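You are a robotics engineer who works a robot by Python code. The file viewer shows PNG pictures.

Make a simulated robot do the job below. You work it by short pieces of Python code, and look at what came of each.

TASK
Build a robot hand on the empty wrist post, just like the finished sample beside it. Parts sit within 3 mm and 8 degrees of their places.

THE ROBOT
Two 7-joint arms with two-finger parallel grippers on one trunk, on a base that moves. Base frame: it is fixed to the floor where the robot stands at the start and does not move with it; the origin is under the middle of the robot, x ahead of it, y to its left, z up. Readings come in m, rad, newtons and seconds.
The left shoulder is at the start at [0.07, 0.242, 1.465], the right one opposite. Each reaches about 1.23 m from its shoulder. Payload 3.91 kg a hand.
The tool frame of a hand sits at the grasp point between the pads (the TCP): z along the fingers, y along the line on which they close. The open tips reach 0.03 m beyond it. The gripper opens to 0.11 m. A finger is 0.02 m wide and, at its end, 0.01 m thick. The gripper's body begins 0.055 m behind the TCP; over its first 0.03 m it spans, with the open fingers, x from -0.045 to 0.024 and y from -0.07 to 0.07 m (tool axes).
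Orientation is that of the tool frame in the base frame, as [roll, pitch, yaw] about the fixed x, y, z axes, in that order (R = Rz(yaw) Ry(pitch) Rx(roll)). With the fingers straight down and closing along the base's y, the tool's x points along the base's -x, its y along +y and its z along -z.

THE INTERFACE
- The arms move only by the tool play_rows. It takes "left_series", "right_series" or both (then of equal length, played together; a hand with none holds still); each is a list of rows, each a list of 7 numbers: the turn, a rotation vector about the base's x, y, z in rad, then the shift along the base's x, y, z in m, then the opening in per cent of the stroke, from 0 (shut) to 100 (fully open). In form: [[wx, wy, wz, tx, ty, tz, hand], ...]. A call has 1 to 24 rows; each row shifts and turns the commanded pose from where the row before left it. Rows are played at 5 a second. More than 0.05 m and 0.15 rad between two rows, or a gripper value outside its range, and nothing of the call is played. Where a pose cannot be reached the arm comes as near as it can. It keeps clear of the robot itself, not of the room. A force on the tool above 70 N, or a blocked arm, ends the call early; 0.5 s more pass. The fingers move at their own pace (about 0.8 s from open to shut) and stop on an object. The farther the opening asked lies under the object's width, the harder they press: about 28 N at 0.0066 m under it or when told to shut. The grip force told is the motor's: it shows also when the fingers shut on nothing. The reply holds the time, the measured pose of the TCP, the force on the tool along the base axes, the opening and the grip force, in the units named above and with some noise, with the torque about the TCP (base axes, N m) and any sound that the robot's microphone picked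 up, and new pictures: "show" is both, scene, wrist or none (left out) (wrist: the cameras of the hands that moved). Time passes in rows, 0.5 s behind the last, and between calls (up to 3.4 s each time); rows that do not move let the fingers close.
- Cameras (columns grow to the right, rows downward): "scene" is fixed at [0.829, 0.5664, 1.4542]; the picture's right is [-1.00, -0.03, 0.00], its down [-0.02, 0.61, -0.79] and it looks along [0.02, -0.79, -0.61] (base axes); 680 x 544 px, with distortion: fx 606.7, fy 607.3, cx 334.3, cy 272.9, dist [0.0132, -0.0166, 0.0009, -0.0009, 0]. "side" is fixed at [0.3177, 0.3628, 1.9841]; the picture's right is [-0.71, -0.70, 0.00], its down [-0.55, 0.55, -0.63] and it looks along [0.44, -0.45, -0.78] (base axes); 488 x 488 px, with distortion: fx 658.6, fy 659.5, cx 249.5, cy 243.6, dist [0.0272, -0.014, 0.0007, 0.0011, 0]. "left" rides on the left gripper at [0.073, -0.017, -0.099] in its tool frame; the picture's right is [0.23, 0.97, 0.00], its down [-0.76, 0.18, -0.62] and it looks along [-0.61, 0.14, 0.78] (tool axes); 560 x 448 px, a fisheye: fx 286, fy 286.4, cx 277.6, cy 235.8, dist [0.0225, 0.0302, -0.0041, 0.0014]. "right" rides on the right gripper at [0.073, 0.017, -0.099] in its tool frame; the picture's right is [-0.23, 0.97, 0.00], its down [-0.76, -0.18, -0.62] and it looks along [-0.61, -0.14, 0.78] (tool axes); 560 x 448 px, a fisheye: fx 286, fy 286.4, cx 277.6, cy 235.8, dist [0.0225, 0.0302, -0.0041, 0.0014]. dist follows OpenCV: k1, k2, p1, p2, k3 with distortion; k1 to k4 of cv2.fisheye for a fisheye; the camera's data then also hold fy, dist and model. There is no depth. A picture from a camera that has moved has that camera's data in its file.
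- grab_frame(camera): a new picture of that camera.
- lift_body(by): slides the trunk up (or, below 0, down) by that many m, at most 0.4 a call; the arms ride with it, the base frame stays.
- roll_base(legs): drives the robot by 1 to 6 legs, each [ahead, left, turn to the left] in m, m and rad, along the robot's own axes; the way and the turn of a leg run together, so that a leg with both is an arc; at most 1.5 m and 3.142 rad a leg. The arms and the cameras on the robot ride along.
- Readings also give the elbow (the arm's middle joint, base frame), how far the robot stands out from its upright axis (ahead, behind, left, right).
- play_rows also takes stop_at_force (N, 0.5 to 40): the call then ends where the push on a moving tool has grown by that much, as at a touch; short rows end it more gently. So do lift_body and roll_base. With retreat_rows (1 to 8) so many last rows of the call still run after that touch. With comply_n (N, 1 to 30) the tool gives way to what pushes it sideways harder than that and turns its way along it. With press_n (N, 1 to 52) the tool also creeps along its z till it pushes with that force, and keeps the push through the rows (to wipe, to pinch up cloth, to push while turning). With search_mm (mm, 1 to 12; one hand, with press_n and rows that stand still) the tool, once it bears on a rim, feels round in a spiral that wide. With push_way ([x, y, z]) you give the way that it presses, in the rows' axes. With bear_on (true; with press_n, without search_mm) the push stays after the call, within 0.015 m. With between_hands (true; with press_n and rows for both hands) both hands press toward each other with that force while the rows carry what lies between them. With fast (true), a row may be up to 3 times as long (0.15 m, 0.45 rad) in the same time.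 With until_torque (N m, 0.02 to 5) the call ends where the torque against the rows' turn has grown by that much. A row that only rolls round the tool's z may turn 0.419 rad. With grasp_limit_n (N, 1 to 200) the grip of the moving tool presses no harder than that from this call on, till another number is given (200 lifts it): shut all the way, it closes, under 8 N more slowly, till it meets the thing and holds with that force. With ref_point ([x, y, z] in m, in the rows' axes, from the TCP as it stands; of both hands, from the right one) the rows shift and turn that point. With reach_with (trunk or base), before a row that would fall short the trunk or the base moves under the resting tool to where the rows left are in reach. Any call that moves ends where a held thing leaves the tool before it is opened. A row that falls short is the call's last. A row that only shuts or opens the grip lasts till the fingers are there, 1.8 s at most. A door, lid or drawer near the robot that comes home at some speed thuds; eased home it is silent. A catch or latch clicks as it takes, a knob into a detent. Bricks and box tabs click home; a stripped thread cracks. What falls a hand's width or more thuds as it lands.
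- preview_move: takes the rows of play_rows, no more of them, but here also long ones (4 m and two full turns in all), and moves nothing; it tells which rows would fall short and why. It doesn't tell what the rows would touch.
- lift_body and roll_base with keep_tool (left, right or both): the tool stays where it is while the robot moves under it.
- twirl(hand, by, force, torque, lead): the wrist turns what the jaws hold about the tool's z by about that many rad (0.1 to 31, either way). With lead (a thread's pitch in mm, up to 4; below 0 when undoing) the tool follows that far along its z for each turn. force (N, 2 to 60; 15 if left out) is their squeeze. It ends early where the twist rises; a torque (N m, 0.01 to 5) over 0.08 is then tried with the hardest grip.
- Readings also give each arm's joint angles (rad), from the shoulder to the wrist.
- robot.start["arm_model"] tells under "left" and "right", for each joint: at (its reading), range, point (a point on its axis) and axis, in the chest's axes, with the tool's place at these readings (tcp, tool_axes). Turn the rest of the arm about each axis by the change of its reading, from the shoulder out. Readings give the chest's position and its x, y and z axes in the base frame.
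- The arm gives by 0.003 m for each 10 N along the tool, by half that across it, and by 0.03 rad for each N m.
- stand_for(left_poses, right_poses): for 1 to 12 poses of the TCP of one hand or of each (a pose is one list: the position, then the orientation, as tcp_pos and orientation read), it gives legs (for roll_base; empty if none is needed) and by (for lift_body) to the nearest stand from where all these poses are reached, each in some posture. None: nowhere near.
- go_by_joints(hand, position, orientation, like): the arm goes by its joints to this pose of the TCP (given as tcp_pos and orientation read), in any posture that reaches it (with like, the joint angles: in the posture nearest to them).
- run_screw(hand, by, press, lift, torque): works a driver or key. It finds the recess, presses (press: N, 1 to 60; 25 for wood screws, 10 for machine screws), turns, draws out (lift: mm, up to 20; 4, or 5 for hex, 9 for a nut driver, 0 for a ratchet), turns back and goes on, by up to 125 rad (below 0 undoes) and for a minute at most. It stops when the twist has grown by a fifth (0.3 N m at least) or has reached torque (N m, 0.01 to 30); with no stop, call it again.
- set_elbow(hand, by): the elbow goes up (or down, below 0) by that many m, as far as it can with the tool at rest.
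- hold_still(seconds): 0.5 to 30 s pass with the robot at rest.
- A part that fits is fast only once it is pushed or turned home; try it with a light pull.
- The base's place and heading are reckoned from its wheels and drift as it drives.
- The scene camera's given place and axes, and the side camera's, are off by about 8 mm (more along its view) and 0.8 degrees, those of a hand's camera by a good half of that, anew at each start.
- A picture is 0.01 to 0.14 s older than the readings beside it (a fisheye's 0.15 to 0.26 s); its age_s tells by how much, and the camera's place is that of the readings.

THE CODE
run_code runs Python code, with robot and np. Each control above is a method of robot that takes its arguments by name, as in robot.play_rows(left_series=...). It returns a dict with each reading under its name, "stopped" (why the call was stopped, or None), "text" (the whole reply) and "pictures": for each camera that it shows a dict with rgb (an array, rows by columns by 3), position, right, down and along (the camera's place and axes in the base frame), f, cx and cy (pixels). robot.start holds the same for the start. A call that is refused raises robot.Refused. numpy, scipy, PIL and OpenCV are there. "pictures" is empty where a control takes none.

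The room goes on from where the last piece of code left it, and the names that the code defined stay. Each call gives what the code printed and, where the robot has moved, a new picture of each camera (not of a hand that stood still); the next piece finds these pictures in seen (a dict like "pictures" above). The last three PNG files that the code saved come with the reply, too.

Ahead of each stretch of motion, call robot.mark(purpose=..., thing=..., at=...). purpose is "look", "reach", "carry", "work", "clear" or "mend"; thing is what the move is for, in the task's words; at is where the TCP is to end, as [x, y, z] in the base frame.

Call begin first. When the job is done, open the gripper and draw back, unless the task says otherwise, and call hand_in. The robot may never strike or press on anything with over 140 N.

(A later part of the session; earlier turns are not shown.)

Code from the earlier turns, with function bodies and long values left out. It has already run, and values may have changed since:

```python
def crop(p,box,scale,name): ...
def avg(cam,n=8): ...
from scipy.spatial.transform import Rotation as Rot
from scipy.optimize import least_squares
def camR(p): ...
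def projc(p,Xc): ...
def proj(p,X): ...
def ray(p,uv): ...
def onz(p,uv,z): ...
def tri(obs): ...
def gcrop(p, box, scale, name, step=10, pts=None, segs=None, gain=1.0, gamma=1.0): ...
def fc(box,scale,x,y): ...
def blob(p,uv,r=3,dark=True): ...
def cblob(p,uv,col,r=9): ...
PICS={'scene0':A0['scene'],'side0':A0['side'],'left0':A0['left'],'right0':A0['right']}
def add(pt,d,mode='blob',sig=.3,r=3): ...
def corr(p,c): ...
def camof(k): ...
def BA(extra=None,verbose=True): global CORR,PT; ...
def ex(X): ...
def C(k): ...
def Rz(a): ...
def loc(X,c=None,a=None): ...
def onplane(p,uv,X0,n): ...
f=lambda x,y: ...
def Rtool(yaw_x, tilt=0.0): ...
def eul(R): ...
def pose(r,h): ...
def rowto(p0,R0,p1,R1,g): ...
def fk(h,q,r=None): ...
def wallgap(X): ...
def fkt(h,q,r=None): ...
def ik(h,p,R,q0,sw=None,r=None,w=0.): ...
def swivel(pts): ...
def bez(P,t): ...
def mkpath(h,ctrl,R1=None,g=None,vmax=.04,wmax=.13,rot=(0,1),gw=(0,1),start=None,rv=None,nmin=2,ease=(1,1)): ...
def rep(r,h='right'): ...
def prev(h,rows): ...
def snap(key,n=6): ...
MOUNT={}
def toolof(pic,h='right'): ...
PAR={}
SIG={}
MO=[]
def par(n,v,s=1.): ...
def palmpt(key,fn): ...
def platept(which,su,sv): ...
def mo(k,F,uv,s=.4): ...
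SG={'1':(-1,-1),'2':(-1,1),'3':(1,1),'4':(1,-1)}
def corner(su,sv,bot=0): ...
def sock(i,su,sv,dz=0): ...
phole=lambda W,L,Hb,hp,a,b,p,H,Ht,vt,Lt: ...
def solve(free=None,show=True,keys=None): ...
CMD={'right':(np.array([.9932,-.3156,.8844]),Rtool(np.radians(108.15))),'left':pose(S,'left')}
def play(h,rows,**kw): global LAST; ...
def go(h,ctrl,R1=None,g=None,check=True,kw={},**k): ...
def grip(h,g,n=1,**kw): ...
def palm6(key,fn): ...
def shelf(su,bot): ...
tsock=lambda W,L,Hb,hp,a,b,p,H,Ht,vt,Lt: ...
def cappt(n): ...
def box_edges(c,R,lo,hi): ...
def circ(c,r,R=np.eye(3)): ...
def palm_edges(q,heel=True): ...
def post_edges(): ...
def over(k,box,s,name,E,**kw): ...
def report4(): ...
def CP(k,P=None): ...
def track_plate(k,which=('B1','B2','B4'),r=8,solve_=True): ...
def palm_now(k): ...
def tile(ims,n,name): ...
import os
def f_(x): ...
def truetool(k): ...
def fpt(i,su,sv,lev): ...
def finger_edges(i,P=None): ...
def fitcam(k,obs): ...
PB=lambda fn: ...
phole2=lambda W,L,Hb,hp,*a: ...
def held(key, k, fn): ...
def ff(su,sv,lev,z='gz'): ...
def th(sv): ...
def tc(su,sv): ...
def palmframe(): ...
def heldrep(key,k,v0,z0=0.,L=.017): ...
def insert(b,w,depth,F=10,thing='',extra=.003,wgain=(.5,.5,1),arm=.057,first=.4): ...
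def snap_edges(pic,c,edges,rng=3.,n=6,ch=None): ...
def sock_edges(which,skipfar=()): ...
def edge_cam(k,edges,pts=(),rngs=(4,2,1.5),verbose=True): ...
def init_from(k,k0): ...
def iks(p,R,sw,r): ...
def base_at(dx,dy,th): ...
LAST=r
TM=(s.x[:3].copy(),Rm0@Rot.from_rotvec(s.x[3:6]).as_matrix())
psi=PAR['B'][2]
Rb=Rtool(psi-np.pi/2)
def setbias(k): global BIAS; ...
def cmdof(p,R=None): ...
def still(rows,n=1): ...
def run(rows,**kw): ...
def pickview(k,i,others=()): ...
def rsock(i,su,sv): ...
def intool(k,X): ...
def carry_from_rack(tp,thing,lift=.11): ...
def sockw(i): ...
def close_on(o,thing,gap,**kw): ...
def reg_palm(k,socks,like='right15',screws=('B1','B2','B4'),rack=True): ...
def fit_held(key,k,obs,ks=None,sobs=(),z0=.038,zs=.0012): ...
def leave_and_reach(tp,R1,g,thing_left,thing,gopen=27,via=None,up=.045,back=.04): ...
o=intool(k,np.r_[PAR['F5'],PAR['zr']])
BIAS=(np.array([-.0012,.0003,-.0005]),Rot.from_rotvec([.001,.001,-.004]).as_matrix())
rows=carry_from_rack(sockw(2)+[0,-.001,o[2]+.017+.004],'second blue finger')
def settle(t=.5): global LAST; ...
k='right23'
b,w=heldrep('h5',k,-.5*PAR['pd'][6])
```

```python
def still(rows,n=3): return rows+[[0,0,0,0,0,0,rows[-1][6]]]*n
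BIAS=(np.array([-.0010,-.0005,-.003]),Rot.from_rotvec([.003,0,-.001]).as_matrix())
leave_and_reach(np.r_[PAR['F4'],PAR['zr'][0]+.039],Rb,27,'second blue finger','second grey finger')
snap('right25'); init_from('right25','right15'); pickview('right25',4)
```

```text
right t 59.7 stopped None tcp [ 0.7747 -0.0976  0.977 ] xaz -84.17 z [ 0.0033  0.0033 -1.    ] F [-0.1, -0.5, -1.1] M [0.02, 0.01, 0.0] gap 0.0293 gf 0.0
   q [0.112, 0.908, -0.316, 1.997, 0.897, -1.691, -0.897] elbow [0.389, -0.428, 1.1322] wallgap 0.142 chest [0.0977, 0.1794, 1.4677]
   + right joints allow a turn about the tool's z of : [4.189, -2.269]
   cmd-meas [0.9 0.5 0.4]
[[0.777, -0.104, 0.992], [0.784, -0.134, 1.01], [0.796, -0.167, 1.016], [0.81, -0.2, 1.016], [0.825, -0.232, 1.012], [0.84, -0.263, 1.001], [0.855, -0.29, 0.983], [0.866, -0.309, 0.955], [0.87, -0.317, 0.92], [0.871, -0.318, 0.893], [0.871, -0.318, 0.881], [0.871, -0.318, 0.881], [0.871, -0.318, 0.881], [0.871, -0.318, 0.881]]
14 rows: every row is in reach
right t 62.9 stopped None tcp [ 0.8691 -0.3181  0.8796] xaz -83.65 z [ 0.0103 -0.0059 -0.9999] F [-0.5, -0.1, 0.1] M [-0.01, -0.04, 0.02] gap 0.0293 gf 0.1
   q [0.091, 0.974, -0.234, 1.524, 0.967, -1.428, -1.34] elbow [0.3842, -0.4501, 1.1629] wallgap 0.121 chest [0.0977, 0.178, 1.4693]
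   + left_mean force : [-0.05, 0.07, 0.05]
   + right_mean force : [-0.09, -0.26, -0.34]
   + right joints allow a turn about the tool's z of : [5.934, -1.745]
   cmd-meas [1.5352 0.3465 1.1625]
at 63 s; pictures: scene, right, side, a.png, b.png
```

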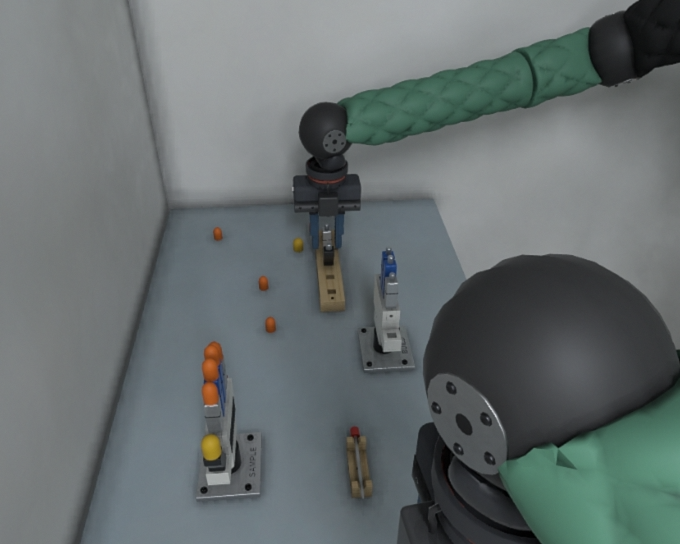

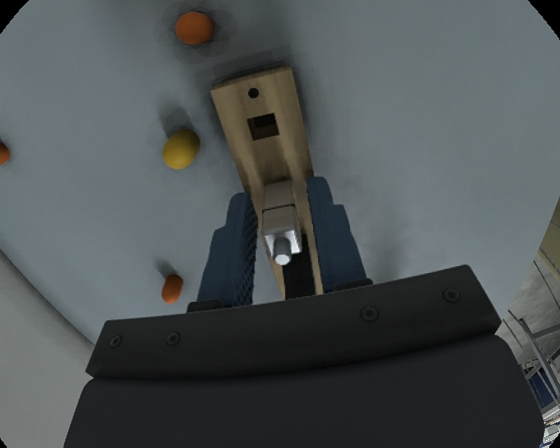

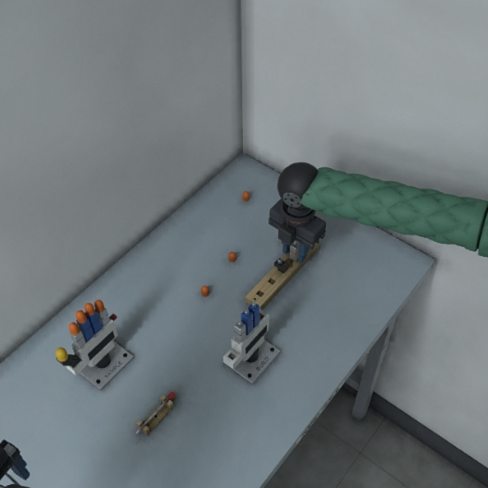

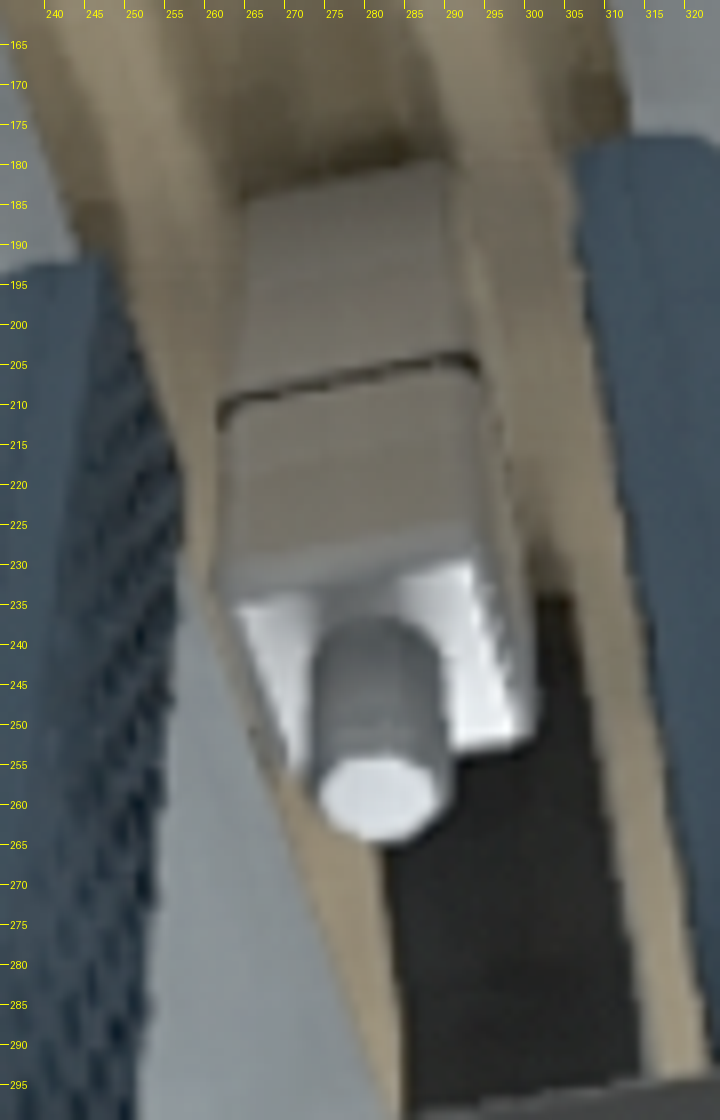

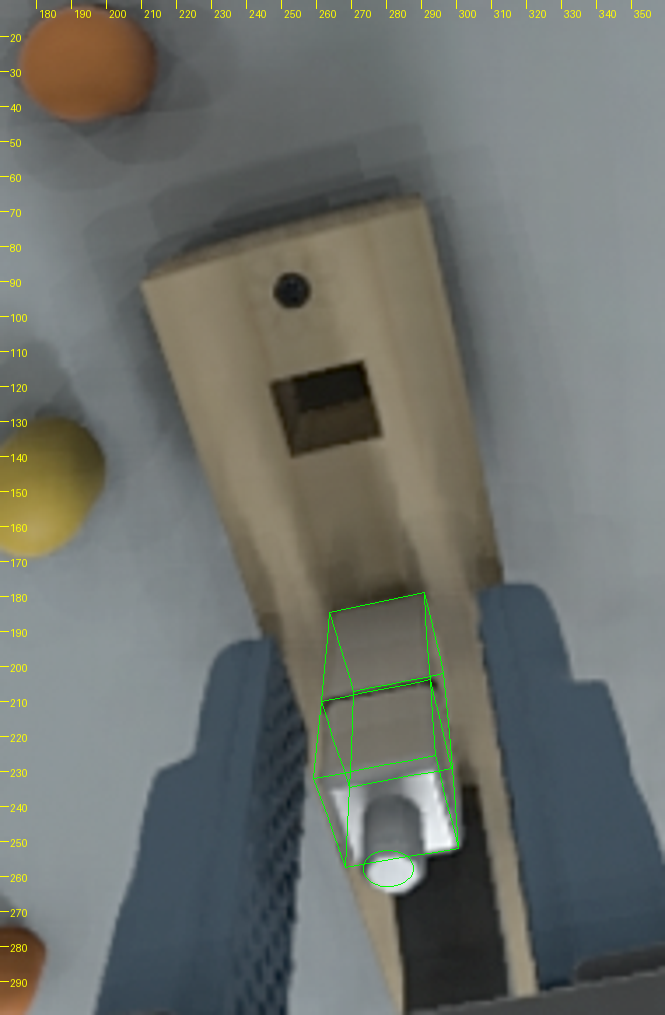

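```python
k='right25'; SIG['e_'+k]=(np.zeros(6),np.array([.002]*3+[.002]*3))
fitcam(k,[(fpt(4,0,0,2),(281.8,259.3),.5),(fpt(4,1,-1,0),(261.3,210.3),.7),(fpt(4,-1,-1,0),(294,203.6),.7),
 (rsock(5,1,-1),(246.5,118.7),.6),(rsock(5,-1,-1),(273.4,112.3),.6),(rsock(5,-1,1),(279,134),.6),(rsock(5,1,1),(252.7,140.2),.6),
 (lambda P:P['R2'],blob(PICS[k],(253,92.6),7),.5),(cappt('C3'),cblob(PICS[k],(195,28),None,25),1.),(cappt('CY'),cblob(PICS[k],(181.5,149),None,25),1.),(cappt('C2'),cblob(PICS[k],(172,289),None,20),1.)])
o=intool(k,np.r_[PAR['F4'],PAR['zr']]); print('in tool mm',o*1000); setbias(k)
assert abs(o[1])<.002 and abs(o[0])<.002
close_on(o,'second grey finger',(.013,.017)); snap('right26',3)
BIAS=(np.array([-.0022,-.0008,-.003]),BIAS[1])
rows=carry_from_rack(sockw(1)+[0,-.0005,o[2]+.017+.007],'second grey finger'); run(rows)
snap('right27');snap('scene27');snap('side27')
gcrop(PICS['right27'],(240,125,320,275),7,'a.png',gamma=.65,step=5)
reg_palm('right27',[])
over('right27',(225,80,335,200),7,'c.png',palm_edges(PAR['palmB'],False),gamma=.7)
```

```text
cost 7.0 n 32
  e_right25 [-0.0001 -0.0003  0.0018 -0.0001 -0.0005  0.0008] +- [1.9 1.9 1.8 0.3 0.3 0.4]
   right25 rms 0.49 max 0.84;
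in tool mm [-0.6709  0.2025 37.5306]
bias mm [-1.0081 -0.918  -4.4652] mrad [-3.0398 -7.5189 -2.395 ]
right t 64.1 stopped None tcp [ 0.869  -0.3181  0.8793] xaz -83.65 z [ 0.0081 -0.0041 -1.    ] F [0.2, -0.2, -0.3] M [0.02, -0.02, 0.01] gap 0.0152 gf 28.0
   q [0.091, 0.974, -0.234, 1.524, 0.967, -1.428, -1.34] elbow [0.3842, -0.4501, 1.1629] wallgap 0.121 chest [0.0978, 0.178, 1.4693]
   + left_mean force : [-0.09, 0.03, 0.11]
   + right_mean force : [0.1, 0.1, -0.06]
   + right joints allow a turn about the tool's z of : [5.934, -1.745]
   cmd-meas [1.6352 0.3465 1.4625]
[[0.871, -0.318, 0.889], [0.871, -0.318, 0.907], [0.87, -0.317, 0.939], [0.866, -0.309, 0.97], [0.856, -0.288, 0.993], [0.843, -0.261, 1.006], [0.829, -0.233, 1.012], [0.815, -0.203, 1.016], [0.801, -0.174, 1.016], [0.788, -0.144, 1.013], [0.78, -0.122, 1.005], [0.778, -0.117, 0.996]]
15 rows: every row is in reach
right t 67.2 stopped None tcp [ 0.7764 -0.1179  0.9948] xaz -83.54 z [ 0.0005  0.0011 -1.    ] F [0.2, 0.2, -0.2] M [-0.01, -0.02, 0.03] gap 0.0152 gf 27.8
   q [0.103, 0.942, -0.279, 2.005, 0.935, -1.698, -0.922] elbow [0.3847, -0.4413, 1.1461] wallgap 0.130 chest [0.0975, 0.178, 1.467]
   + left_mean force : [-0.26, 0.21, -0.22]
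   + right_mean force : [-0.24, -0.28, -0.35]
   + right joints allow a turn about the tool's z of : [4.189, -2.269]
   cmd-meas [1.6417 0.938  1.2151]
cost 16.8 n 24
  e_right27 [ 0.0008  0.0017 -0.0019  0.0022 -0.0009 -0.001 ] +- [2.  2.1 2.1 0.6 0.7 0.9]
  palmB [ 0.7727 -0.0874  0.9315  0.001   0.0012  0.1043] +- [0.3 0.3 0.1 3.  3.  6. ]
   right27 rms 0.78 max 1.79;
at 67 s; pictures: scene, right, side, a.png, c.png
```

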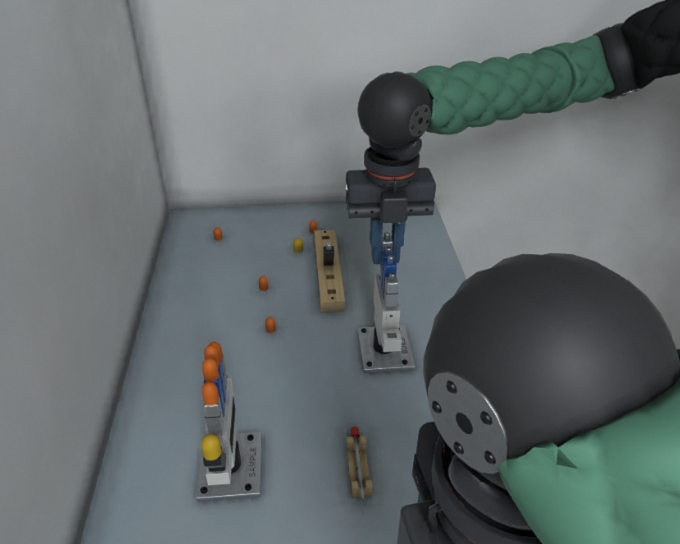

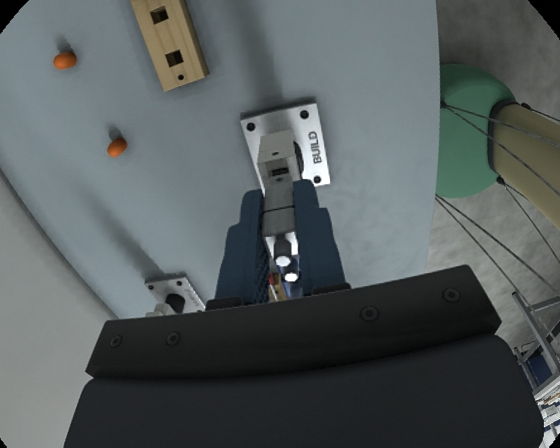

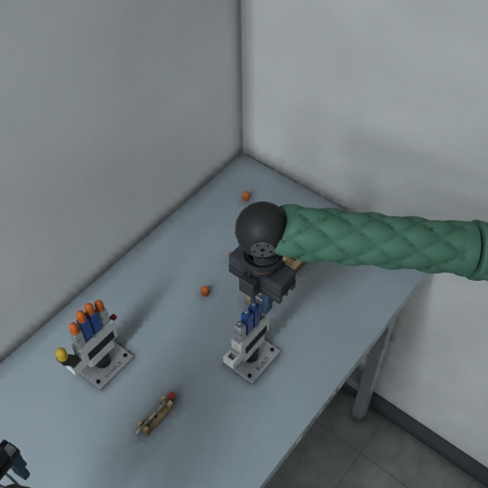

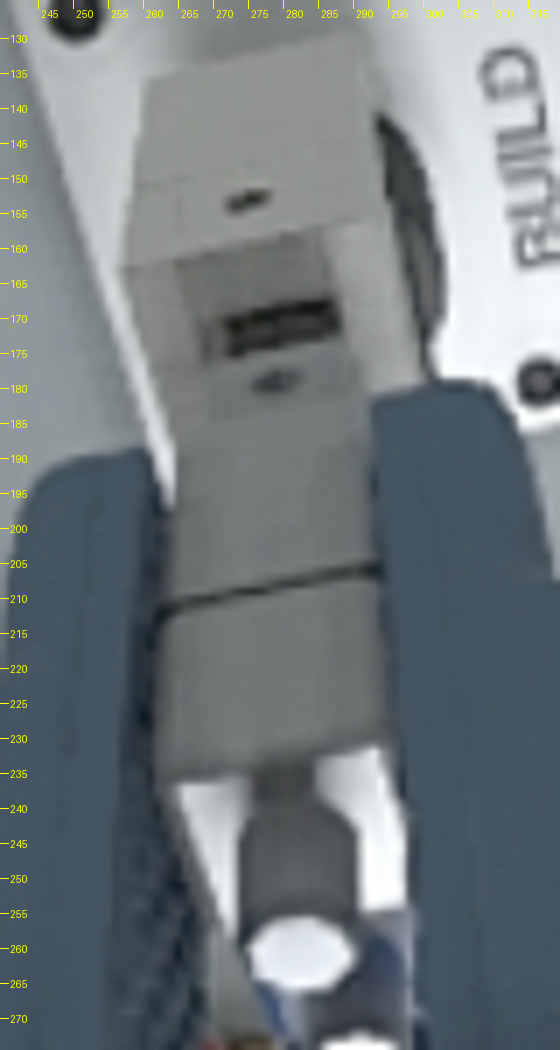

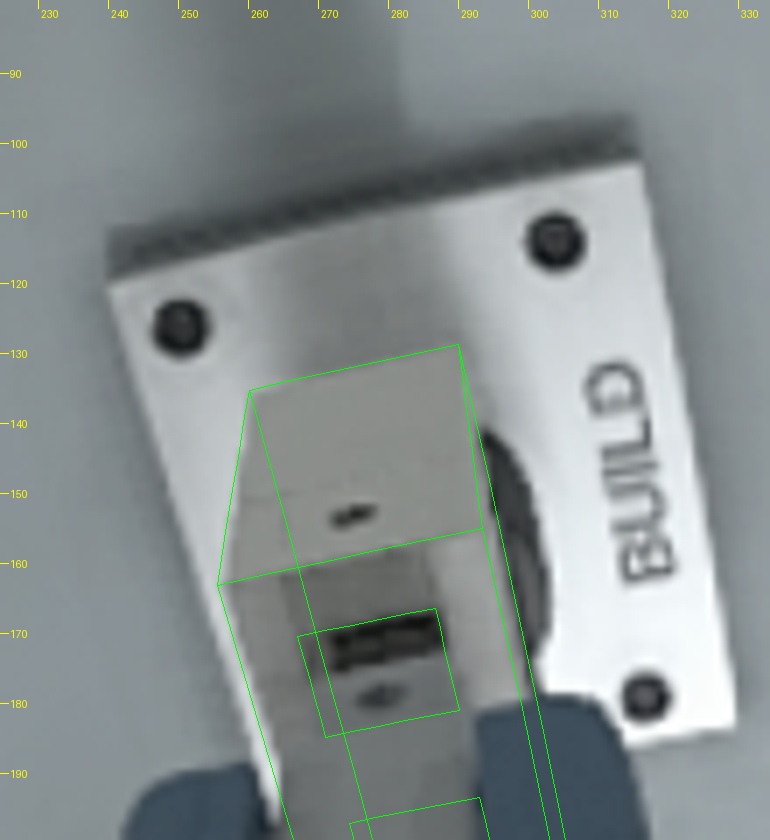

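```python
k='right27'
MO[:]=[m for m in MO if not(m[0]==k and m[2][1]>170)]
mo(k,platept('B',-1,1),blob(PICS[k],(316.8,179.2),4),.4)
for fn,uv,s_ in[(phole,blob(PICS[k],(275,153),4),.3),(corner(1,-1),(256.4,163),.6),(corner(-1,-1),(293.7,155.4),.6),(corner(1,-1,1),(260,135.6),.6),(corner(-1,-1,1),(290.4,129),.7),(sock(1,1,-1),(267.7,171),.6),(sock(1,-1,-1),(287.3,166.8),.5)]: mo(k,PB(fn),uv,s_)
solve(free=['e_'+k,'palmB'],keys=[k])
fit_held('h4',k,[(th(-1),(278.8,179),.4),(tc(1,-1),(269.2,176.6),.8),(tc(-1,-1),(288.6,172.6),.7),(ff(1,-1,0),(260.9,212.3),.7),(ff(-1,-1,0),(294.2,205.4),.7),(ff(0,0,2),(282.6,260.8),.4)],z0=.0372,zs=.001)
b,w=heldrep('h4',k,-1.5*PAR['pd'][6]); setbias(k)
assert np.hypot(b[0],b[1])<.003
r=insert(b*[.9,1,1],w,.017,F=16,thing='second grey finger',extra=.007)
snap('right28');snap('scene28');snap('side28')
gcrop(PICS['right28'],(225,90,345,295),5,'a.png',gamma=.65,step=10)
```

```text
cost 3.3 n 38
  e_right27 [-0.0003  0.0007  0.0005  0.002  -0.0009 -0.0011] +- [1.7 1.8 1.7 0.5 0.5 0.7]
  palmB [ 0.7727 -0.0872  0.9315  0.0012  0.0006  0.104 ] +- [0.2 0.2 0.1 2.8 2.8 4.9]
   right27 rms 0.23 max 0.43;
cost 6.3 n 50
  h4 [-0.0016  0.0001  0.0375  0.0054  0.0003  0.0002] +- [0.4 0.1 0.7 5.1 2.4 4.9]
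  e_right27 [-0.0003  0.0007  0.0005  0.002  -0.0009 -0.0011] +- [1.5 1.5 1.6 0.3 0.3 0.7]
   right27 rms 0.34 max 1.48;
tenon end from socket mm [-0.8314  0.5261  6.4804] rot deg [ 0.3635 -0.0309  0.3679]
bias mm [-2.8206 -1.4949 -3.5687] mrad [-0.9025 -7.5562  3.4826]
right t 69.8 stopped stopped in row 8 (right hand): the force on the tool changed by as much as was asked; the commanded pose now lies on the row's line, as far along as the tool got tcp [ 0.7778 -0.1191  0.9718] xaz -84.11 z [-0.0006 -0.0001 -1.    ] F [-0.2, -1.4, 2.8] M [-0.03, 0.07, 0.03] gap 0.0152 gf 28.4
   q [0.093, 0.93, -0.298, 1.976, 0.913, -1.665, -0.927] elbow [0.3828, -0.4347, 1.1412] wallgap 0.136 chest [0.0973, 0.178, 1.4668]
   + right joints allow a turn about the tool's z of : [4.363, -2.269]
   + stopped in row 8 (right hand) : the force on the tool changed by as much as was asked; the commanded pose now lies on the row's line, as far along as the tool got
   cmd-meas [0. 0. 0.]
went down mm 23.0 of 23.5
at 70 s; pictures: scene, right, side, a.png
```

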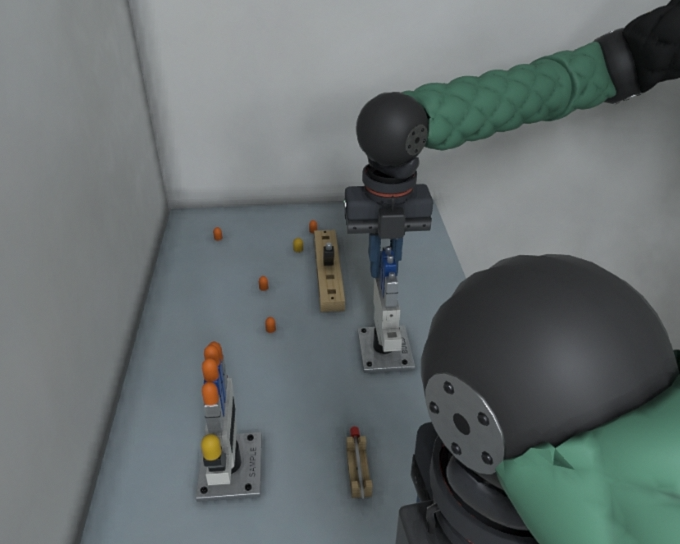

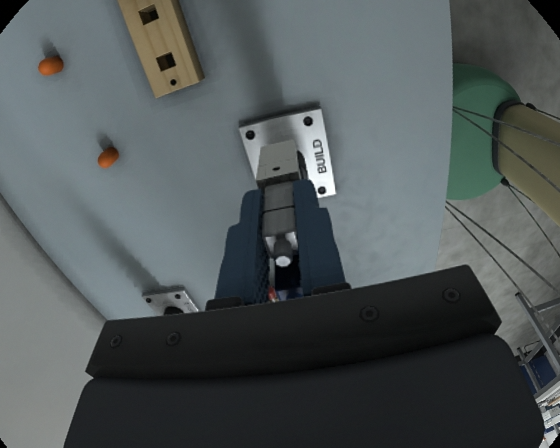

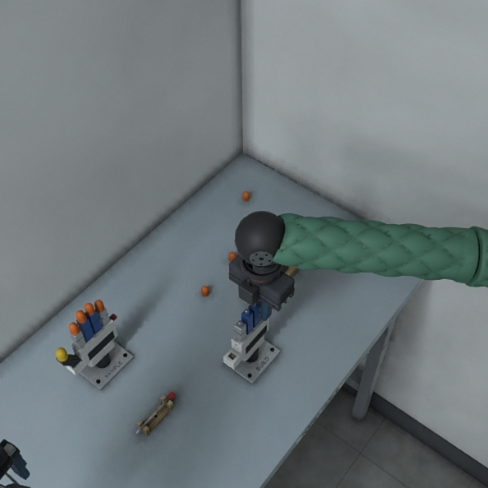

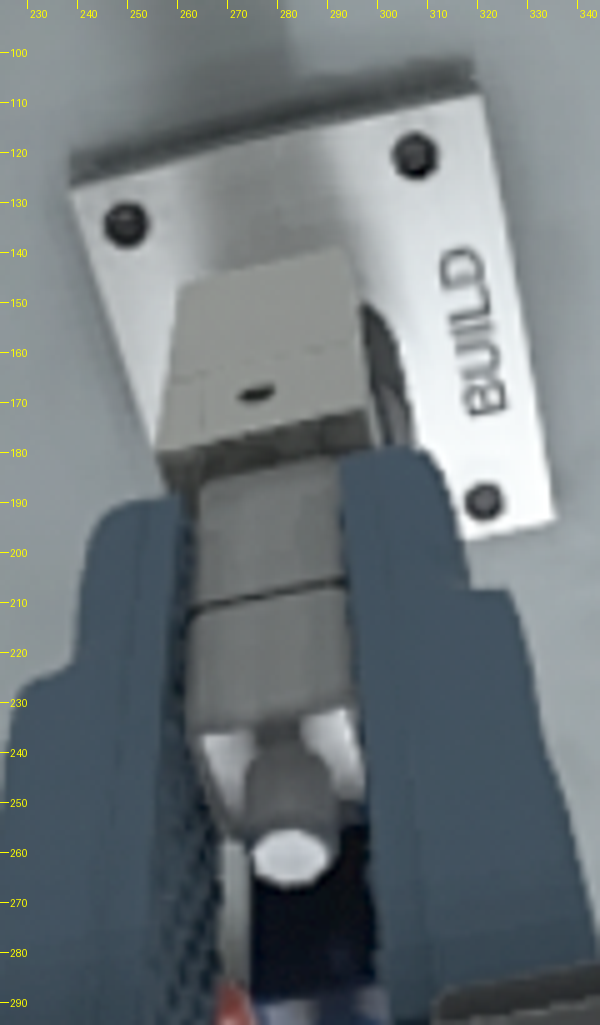

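```python
a=gcrop(PICS['scene28'],(338,420,382,505),9,'t1.png',gamma=.75,step=5)
b_=gcrop(PICS['side28'],(128,385,182,442),13,'t2.png',gamma=.75,step=5)
tile([a,b_],2,'a.png')
c_=gcrop(PICS['left14'],(32,35,112,80),12,'t3.png',gamma=.75,step=5)
d_=gcrop(PICS['left0'],(256,155,336,195),12,'t4.png',gamma=.75,step=5)
tile([c_,d_],1,'b.png')
for t in('t1','t2','t3','t4'): os.remove(t+'.png')
gcrop(PICS['left14'],(0,115,100,230),9,'c.png',gamma=.75,step=5)
```

```text
at 70 s; pictures: a.png, b.png, c.png
```

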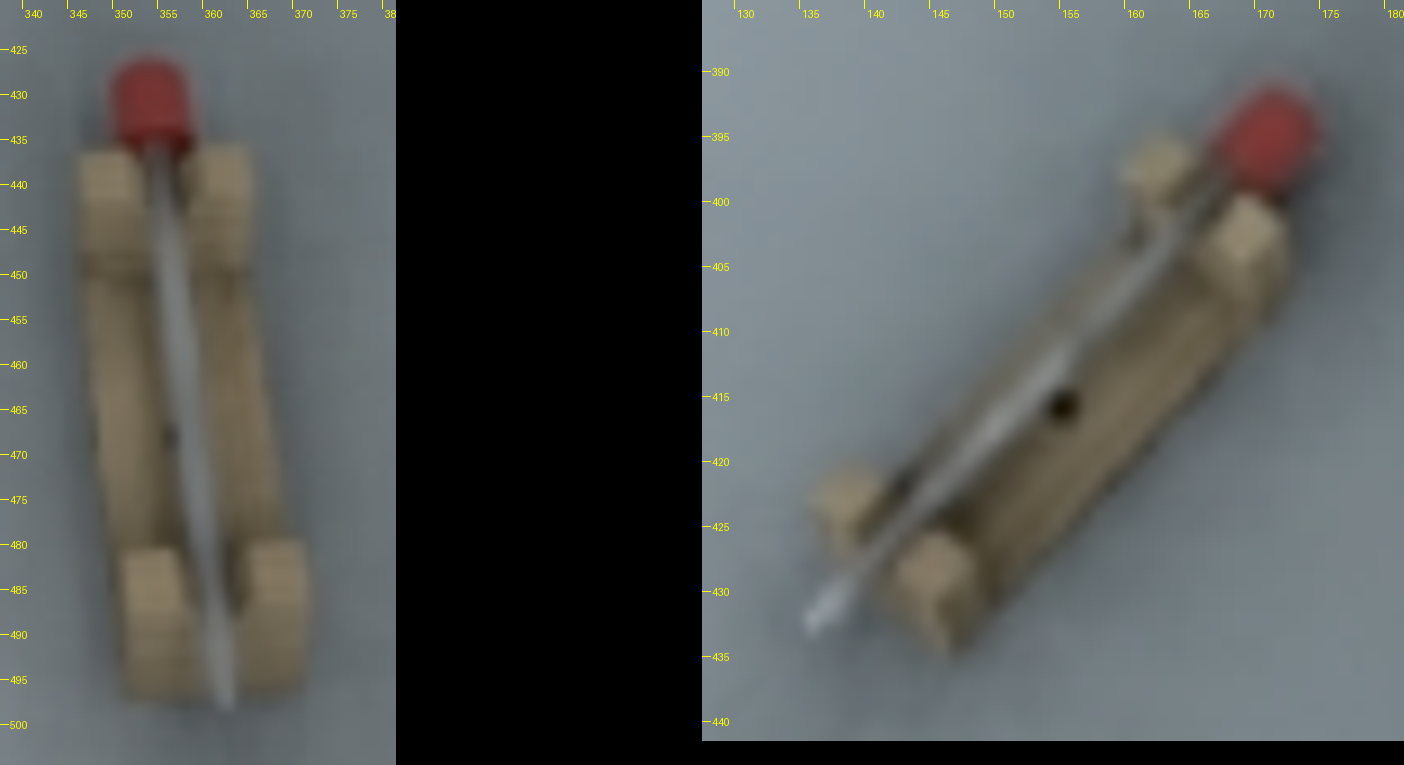

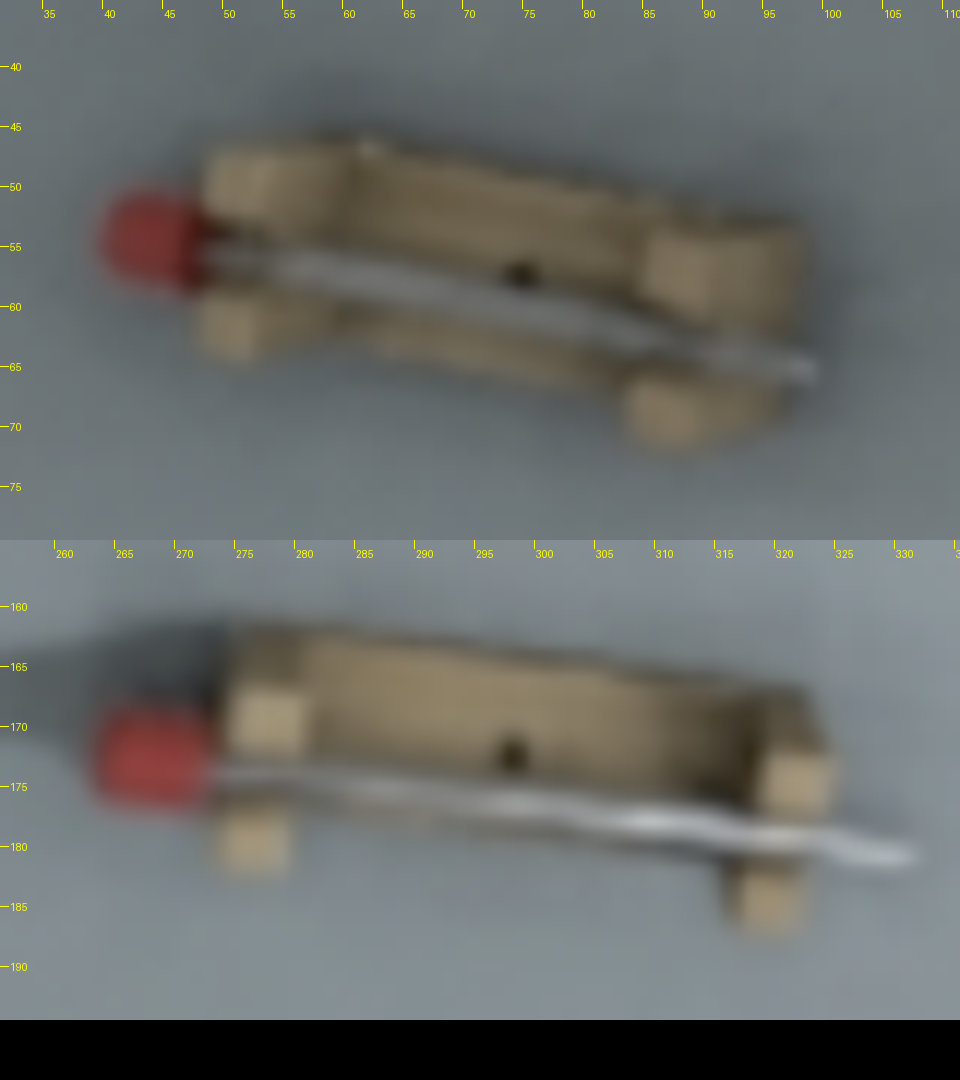

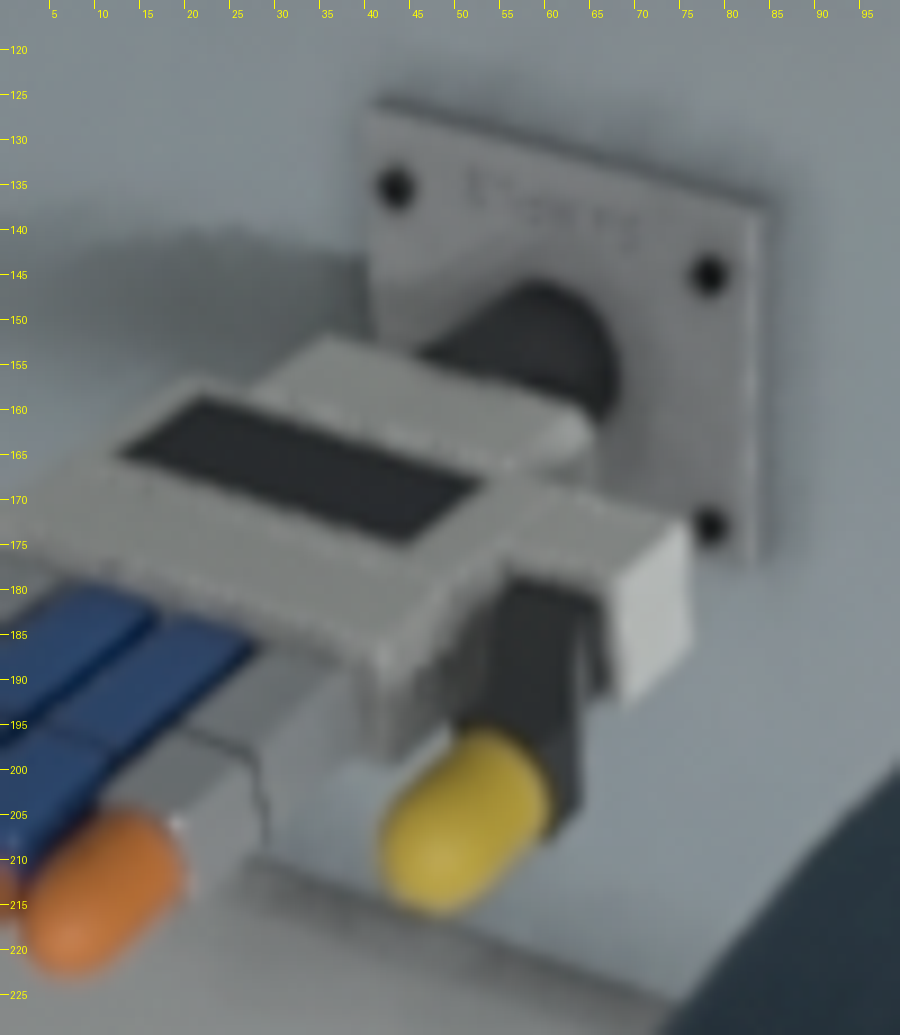

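```python
par('pin',[.815,.083,.835,psi],[1,1,1,.01]); par('pinL',[.013,.087],.01); par('post',[.0075,.032,.842],.01); par('e_left14',np.zeros(6),np.array([.004]*3+[.004]*3))
def pinpt(fn): return lambda P:P['pin'][:3]+Rz(P['pin'][3])@np.array([0,fn(*P['pinL']),0])   # origin: inner face of the head
hc=lambda h,l:-h/2; tip=lambda h,l:l
for k,uv in dict(scene0=(354.5,431.5),side15=(171.1,395.3),left0=(268.3,172.8),left14=(44.2,54.6),right15=(281.6,271.8)).items(): mo(k,pinpt(hc),uv,.4)
for k,uv in dict(scene0=(362.7,498),side15=(135.4,433),left0=(331.8,181),left14=(99.5,65.5)).items(): mo(k,pinpt(tip),uv,.5)
mo('left0',pinpt(lambda h,l:0),(273.2,173.5),.4); mo('left0',pinpt(lambda h,l:-h),(263.2,172.3),.4)
def postpt(su,sv): return lambda P:np.r_[P['PS'][:2],P['post'][2]]+Rz(P['B'][2])@np.array([su*P['post'][0],sv*P['post'][1],0])
for (su,sv),d in {(1,-1):[(349.7,439),(162.3,397.3),(276.7,179.8)],(-1,-1):[(362.2,438.5),(169.4,402.3),(277.8,169.7)],(1,1):[(354.3,484),(138.6,423.2),(319.8,184.5)],(-1,1):[(368.4,483.3),(145.4,428),(322,174.7)]}.items():
    for k,uv in zip(('scene0','side15','left0'),d): mo(k,postpt(su,sv),uv,.4)
mo('left14',lambda P:P['PS'],(75,57.5),.5)
for n,uv in dict(S1=(43.5,135.4),S2=(78.3,145),S3=(78.3,173)).items(): mo('left14',platept('Sm',*SG[n[1]]),blob(PICS['left14'],uv,3),.4)
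SIG['palmB']=(PAR['palmB'].copy(),np.array([1,1,1,.005,.005,1]))
for n in('e_right20','e_right22','e_right16'): SIG[n]=(np.zeros(6),np.array([.003]*3+[.004]*3))
solve(show=['cam_right','pd','palmB','B','zt','zr','PS','pin','pinL','post','td','bz','gz','C1','C2','C3','C4','CY','capz'])
cI=CP('right2'); Rm0=MOUNT['right'][1]@Rot.from_rotvec(PAR['cam_right'][:3]).as_matrix()
s=least_squares(f_,[.073,.017,-.099,0,0,0,.01,0]); print(s.x,TM[0]); TM=(s.x[:3].copy(),Rm0@Rot.from_rotvec(s.x[3:6]).as_matrix())
```

```text
cost 185.7 n 1234
  cam_right [-0.0063 -0.0016  0.0094 -0.0001 -0.0041 -0.0041] +- [2.6 1.8 1.7 0.5 1.4 1.7]
  zt [0.8165] +- [2.5]
  B [ 0.7728 -0.0868  0.11  ] +- [0.5 0.6 2.2]
  pd [0.0119 0.042  0.0528 0.0091 0.0063 0.0053 0.0201 0.0731 0.0321 0.0558 0.066 ] +- [0.1 0.1 0.4 0.2 0.  0.  0.1 1.5 0.5 0.5 0.4]
  capz [0.0096 0.0093] +- [1.4 1.4]
  CY [ 0.9244 -0.3489] +- [0.6 0.6]
  C1 [ 1.0811 -0.38  ] +- [0.9 0.9]
  C2 [ 0.9744 -0.2316] +- [0.6 0.6]
  C3 [ 0.9005 -0.412 ] +- [0.7 0.7]
  PS [0.8095 0.1279 0.8221] +- [0.8 1.  2.2]
  C4 [ 0.9495 -0.1267] +- [0.7 0.7]
  gz [0.0256 0.0428 0.0529] +- [0.3 0.5 0.3]
  bz [0.0336 0.056  0.0662] +- [0.3 0.5 0.3]
  zr [0.839] +- [2.]
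  palmB [ 0.7729 -0.087   0.9315  0.0016  0.0001  0.1036] +- [0.5 0.6 2.  3.6 3.2 2.5]
  td [0.006  0.0057 0.0148] +- [0.1 0.2 0.4]
  pin [0.814  0.0901 0.8352 0.1077] +- [0.8 1.  2.1 4.6]
  pinL [0.0145 0.0873] +- [0.8 0.7]
  post [0.0082 0.032  0.8379] +- [0.2 0.2 2.1]
   left0 rms 0.25 max 0.90;   left11 rms 0.32 max 0.89;   left14 rms 0.24 max 0.62;   left4 rms 0.47 max 1.28;   right0 rms 0.27 max 0.86;   right1 rms 0.50 max 1.25;   right11 rms 0.31 max 1.44;   right15 rms 0.32 max 1.14;   right16 rms 0.36 max 0.86;   right18 rms 0.17 max 0.59;   right19 rms 0.07 max 0.15;   right2 rms 0.46 max 1.26;   right20 rms 0.32 max 0.84;   right22 rms 0.10 max 0.16;   right23 rms 0.22 max 0.64;   right24 rms 0.14 max 0.23;   right25 rms 0.19 max 0.43;   right27 rms 0.30 max 1.23;   right3 rms 0.31 max 0.66;   right4 rms 0.35 max 1.45;   right5 rms 0.40 max 1.00;   right7 rms 0.35 max 1.05;   right8 rms 0.87 max 2.16;   right9 rms 0.33 max 0.96;   scene0 rms 0.20 max 0.63;   scene1 rms 0.33 max 0.97;   scene11 rms 0.28 max 0.60;   scene18 rms 0.34 max 0.53;   scene4 rms 0.25 max 0.51;   side0 rms 0.17 max 0.48;   side1 rms 0.34 max 1.01;   side15 rms 0.21 max 0.62;
[ 0.0793  0.0171 -0.1002  0.0001  0.0001 -0.0006  0.0096  0.0007] [ 0.0792  0.0171 -0.1004]
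at 70 s; pictures: none, as the robot has not moved
```

```python
psi=PAR['B'][2]; uu,vv=Rz(psi)[:,0],Rz(psi)[:,1]; Rb=Rtool(psi-np.pi/2)
TAU=np.radians(20); Rpin=Rtool(PAR['pin'][3]+np.pi/2,-TAU); print(Rpin)
pv=Rz(PAR['pin'][3])[:,1]
gp=PAR['pin'][:3]-pv*.0212+[0,0,.0195]; print('grasp',gp)
c_,R_=palmframe(); hole=c_+R_@[0,-PAR['pd'][1],-PAR['pd'][3]]
pre=hole-R_[:,1]*(.0212+.0873+.006)+[0,0,.0195]; print('pre-insert',pre)
pegs=[sockw(i)+[0,0,z] for i,z in((1,.053),(2,.066),(3,.066),(4,.053))]
def segd(P,a,b): t=np.clip((P-a)@(b-a)/((b-a)@(b-a)),0,1); return np.linalg.norm(P-a-t*(b-a))
print('swivel now',np.degrees(swivel(fk('right',LAST['right_joint angles'])[0])))
for nm,p in(('grasp',gp),('pre',pre),('in',pre+R_[:,1]*.093)):
    for sw in(45,55,65):
        q,e=ik('right',p,Rpin,np.array([.1,.9,-.3,2.,.9,-1.5,2.2]),np.radians(sw)); pts,_=fk('right',q)
        print(nm,sw,np.round(q,2),'e %.3f'%e,'wall %.3f'%wallgap(pts[3]),'forearm-peg %.3f'%min(segd(P,pts[4]+[.012,0,-.006],pts[5]+[.012,0,-.006]) for P in pegs))
for su in (0,):
    cam=dict(CP('right27')); Rc=Rpin@TM[1]; cam['position']=gp+Rpin@TM[0]; cam['right'],cam['down'],cam['along']=Rc.T
    print(proj(cam,np.array([PAR['pin'][:3]+pv*t for t in(0,.04,.0873,.093)])))
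p=CMD['right'][0]+[0,0,.006]
BIAS=(np.array([-.0015,-.0008,-.003]),np.eye(3))
tp=gp+[0,0,.028]; tgt,Rc=cmdof(tp,Rpin)
rowsP=mkpath('right',[p+[0,-.01,.075],p+[.03,-.03,.09],np.array([.86,-.02,1.06]),tgt+[.005,.01,.12],tgt+[0,0,.06],tgt],Rc,22,start=(p,CMD['right'][1]),rv=-np.pi,rot=(.1,.85),wmax=.148,gw=(.3,.8))
Rr=CMD['right'][1];pp=p.copy()
for w in rowsP:
    Rr=Rot.from_rotvec(w[:3]).as_matrix()@Rr;pp=pp+w[3:6]; G=np.array([pp+Rr@g_ for g_ in [(x,y,z) for x in(-.01,.01) for y in(-.03,0,.03) for z in(.03,0,-.03)]+[(x,y,-.055) for x in(-.045,0,.024) for y in(-.06,-.03,0,.03,.06)]+[(.09,.017,-.075)]])
    print(np.round(pp,3),np.round(Rr[:,2],2),'az %.0f'%np.degrees(np.arctan2(Rr[1,0],Rr[0,0])),'clear %.3f'%min(segd(g_,P,P-[0,0,.13]) for g_ in G for P in pegs))
def merge(rows,n=24):
    rows=[list(r) for r in rows]
    while len(rows)>n:
        a,b=rows[-2],rows[-1]; rows[-2:]=[[*(Rot.from_rotvec(b[:3])*Rot.from_rotvec(a[:3])).as_rotvec(),*(np.array(a[3:6])+b[3:6]),b[6]]]
    return rows
print(len(rowsP),robot.preview_move(right_series=merge([[0,0,0,0,0,.006,27]]+rowsP))['text'])
```

```text
[[-0.101   0.9942 -0.0368]
 [ 0.9342  0.1075  0.34  ]
 [ 0.342   0.     -0.9397]]
grasp [0.8163 0.0691 0.8547]
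pre-insert [ 0.789  -0.2426  0.9417]
swivel now 63.38025838399412
grasp 45 [ 0.21  0.59 -0.41  1.71  0.91 -1.47  2.13] e 0.000 wall 0.278 forearm-peg 0.042
grasp 55 [ 0.28  0.7  -0.58  1.71  1.01 -1.36  2.21] e 0.000 wall 0.236 forearm-peg 0.042
grasp 65 [ 0.39  0.8  -0.77  1.71  1.1  -1.24  2.28] e 0.000 wall 0.203 forearm-peg 0.046
pre 45 [-0.09  0.67  0.24  1.77  1.04 -1.75  1.72] e 0.000 wall 0.203 forearm-peg 0.234
pre 55 [-0.12  0.8   0.14  1.77  1.16 -1.62  1.79] e 0.000 wall 0.154 forearm-peg 0.235
pre 65 [-0.14  0.93  0.04  1.77  1.26 -1.49  1.84] e 0.000 wall 0.112 forearm-peg 0.235
in 45 [-0.06  0.66  0.1   1.87  1.02 -1.71  1.88] e 0.000 wall 0.214 forearm-peg 0.168
in 55 [-0.07  0.79 -0.01  1.87  1.12 -1.58  1.95] e 0.000 wall 0.163 forearm-peg 0.168
in 65 [-0.05  0.93 -0.13  1.87  1.22 -1.45  2.01] e 0.000 wall 0.120 forearm-peg 0.168
[[274.5427 182.7012]
 [256.172  104.236 ]
 [235.2132  16.6979]
 [232.8654   7.0095]]
[ 0.779 -0.122  0.995] [-0. -0. -1.] az -84 clear 0.005
[ 0.786 -0.124  1.025] [-0.01 -0.   -1.  ] az -89 clear 0.014
[ 0.794 -0.117  1.038] [-0.04  0.   -1.  ] az -97 clear 0.017
[ 0.802 -0.107  1.045] [-0.07  0.01 -1.  ] az -105 clear 0.021
[ 0.808 -0.095  1.047] [-0.09  0.01 -1.  ] az -114 clear 0.023
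[ 0.812 -0.084  1.047] [-0.11  0.03 -0.99] az -122 clear 0.024
[ 0.816 -0.073  1.046] [-0.13  0.04 -0.99] az -130 clear 0.030
[ 0.819 -0.063  1.044] [-0.15  0.06 -0.99] az -138 clear 0.040
[ 0.821 -0.053  1.042] [-0.17  0.08 -0.98] az -147 clear 0.045
[ 0.823 -0.043  1.039] [-0.18  0.1  -0.98] az -155 clear 0.049
[ 0.825 -0.034  1.035] [-0.19  0.12 -0.97] az -163 clear 0.049
[ 0.826 -0.024  1.032] [-0.19  0.15 -0.97] az -171 clear 0.047
[ 0.827 -0.015  1.028] [-0.19  0.17 -0.97] az -180 clear 0.046
[ 0.828 -0.006  1.023] [-0.19  0.2  -0.96] az 172 clear 0.048
[0.828 0.003 1.018] [-0.18  0.22 -0.96] az 164 clear 0.054
[0.828 0.012 1.013] [-0.17  0.25 -0.95] az 155 clear 0.062
[0.828 0.021 1.006] [-0.16  0.27 -0.95] az 146 clear 0.070
[0.827 0.03  0.999] [-0.14  0.29 -0.95] az 138 clear 0.066
[0.827 0.038 0.991] [-0.12  0.3  -0.94] az 129 clear 0.056
[0.825 0.047 0.981] [-0.1   0.32 -0.94] az 120 clear 0.047
[0.824 0.055 0.969] [-0.08  0.33 -0.94] az 112 clear 0.042
[0.822 0.062 0.954] [-0.06  0.34 -0.94] az 103 clear 0.047
[0.819 0.068 0.929] [-0.04  0.34 -0.94] az 96 clear 0.058
[0.818 0.07  0.9  ] [-0.04  0.34 -0.94] az 96 clear 0.060
[0.818 0.07  0.886] [-0.04  0.34 -0.94] az 96 clear 0.060
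25 every row is in reach
at 70 s; pictures: scene, side
```

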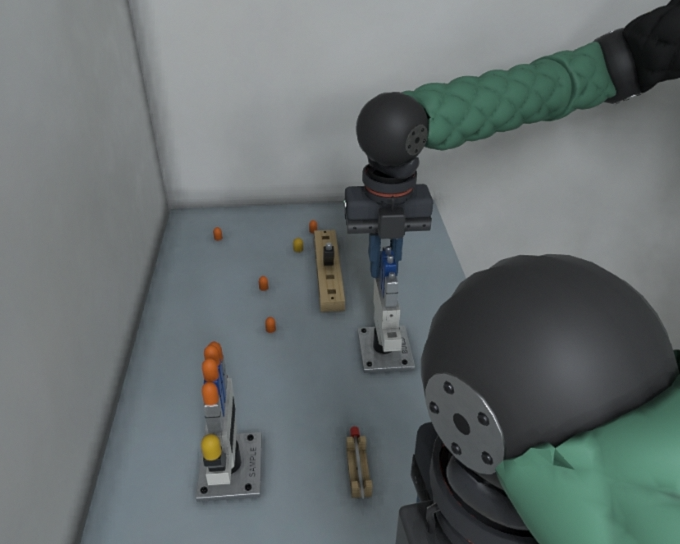

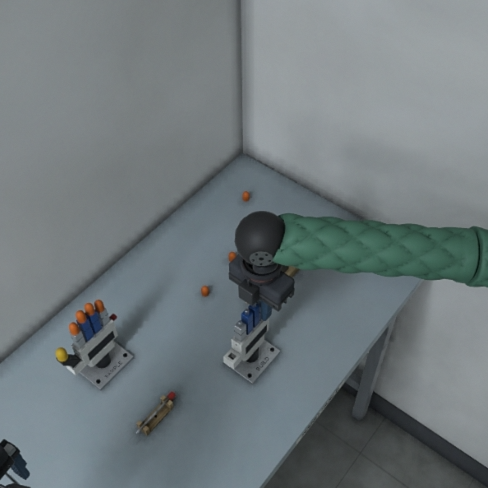

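```python
def pin_grasp(tau):
    s_,c_=np.sin(tau),np.cos(tau); lead_v=.03*s_+.01*c_; lead_z=-.03*c_+.01*s_
    return lead_v+.0012,-lead_z-.005
for tau in(0,10,15,20,25):
    t=np.radians(tau); dv,dz=pin_grasp(t); R=Rtool(PAR['pin'][3]+np.pi/2,-t); g=PAR['pin'][:3]-pv*dv+[0,0,dz]
    cam=dict(CP('right27')); cam['position']=g+R@TM[0]; cam['right'],cam['down'],cam['along']=(R@TM[1]).T
    s='tau %d tip row %.0f: '%(tau,proj(cam,PAR['pin'][:3]+pv*.0873)[0,1])
    for sw in(-10,0,15,30,60,80,95,110):
        q,e=ik('right',g,R,np.array([.1,.9*sw/60,-.3,2.,.9*sw/60,-1.5,2.2]),np.radians(sw)); pts,_=fk('right',q)
        s+=' | %d: %.3f w%.2f z%.2f%s'%(sw,min(segd(P,pts[4]+[.012,0,-.006],pts[5]+[.012,0,-.006]) for P in pegs),wallgap(pts[3]),pts[3][2],'' if e<1e-3 else '!')
    print(s)
pts,_=fk('right',LAST['right_joint angles']); print(pts, LAST['right_tcp_pos'])
over('scene28',(330,20,680,260),3,'a.png',[np.linspace(pts[3],pts[5],9),np.linspace(pts[4],pts[5],9)+[.012,0,-.006],np.linspace(pts[5],pts[7],9)+[.012,0,-.006]],step=20)
```

```text
tau 0 tip row 4:  | -10: 0.141 w0.62 z0.94 | 0: 0.130 w0.55 z0.94 | 15: 0.111 w0.46 z0.95 | 30: 0.092 w0.37 z0.98 | 60: 0.078 w0.24 z1.09 | 80: 0.092 w0.21 z1.19 | 95: 0.114 w0.21 z1.27 | 110: 0.135 w0.23 z1.35
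tau 10 tip row 9:  | -10: 0.108 w0.61 z0.94 | 0: 0.098 w0.55 z0.94 | 15: 0.083 w0.45 z0.95 | 30: 0.069 w0.36 z0.98 | 60: 0.063 w0.23 z1.09 | 80: 0.078 w0.19 z1.19 | 95: 0.095 w0.19 z1.27 | 110: 0.112 w0.21 z1.35
tau 15 tip row 13:  | -10: 0.090 w0.61 z0.94 | 0: 0.082 w0.54 z0.94 | 15: 0.068 w0.45 z0.95 | 30: 0.057 w0.36 z0.98 | 60: 0.054 w0.22 z1.09 | 80: 0.069 w0.18 z1.19 | 95: 0.085 w0.18 z1.27 | 110: 0.099 w0.20 z1.34
tau 20 tip row 17:  | -10: 0.073 w0.60 z0.94 | 0: 0.065 w0.54 z0.94 | 15: 0.053 w0.44 z0.95 | 30: 0.044 w0.35 z0.98 | 60: 0.044 w0.22 z1.09 | 80: 0.059 w0.17 z1.18 | 95: 0.073 w0.17 z1.26 | 110: 0.086 w0.19 z1.34
tau 25 tip row 23:  | -10: 0.056 w0.60 z0.94 | 0: 0.048 w0.54 z0.94 | 15: 0.037 w0.44 z0.95 | 30: 0.032 w0.35 z0.98 | 60: 0.033 w0.21 z1.08 | 80: 0.049 w0.17 z1.18 | 95: 0.062 w0.16 z1.26 | 110: 0.073 w0.18 z1.33
[[ 0.1901  0.0388  1.4671]
 [ 0.2114 -0.0452  1.4668]
 [ 0.2523 -0.1686  1.3698]
 [ 0.3811 -0.4415  1.1382]
 [ 0.5193 -0.3533  1.1324]
 [ 0.7665 -0.1234  1.1678]
 [ 0.7671 -0.1231  1.1128]
 [ 0.7683 -0.1224  0.9778]] [0.7778, -0.1191, 0.9718]
at 70 s; pictures: a.png
```

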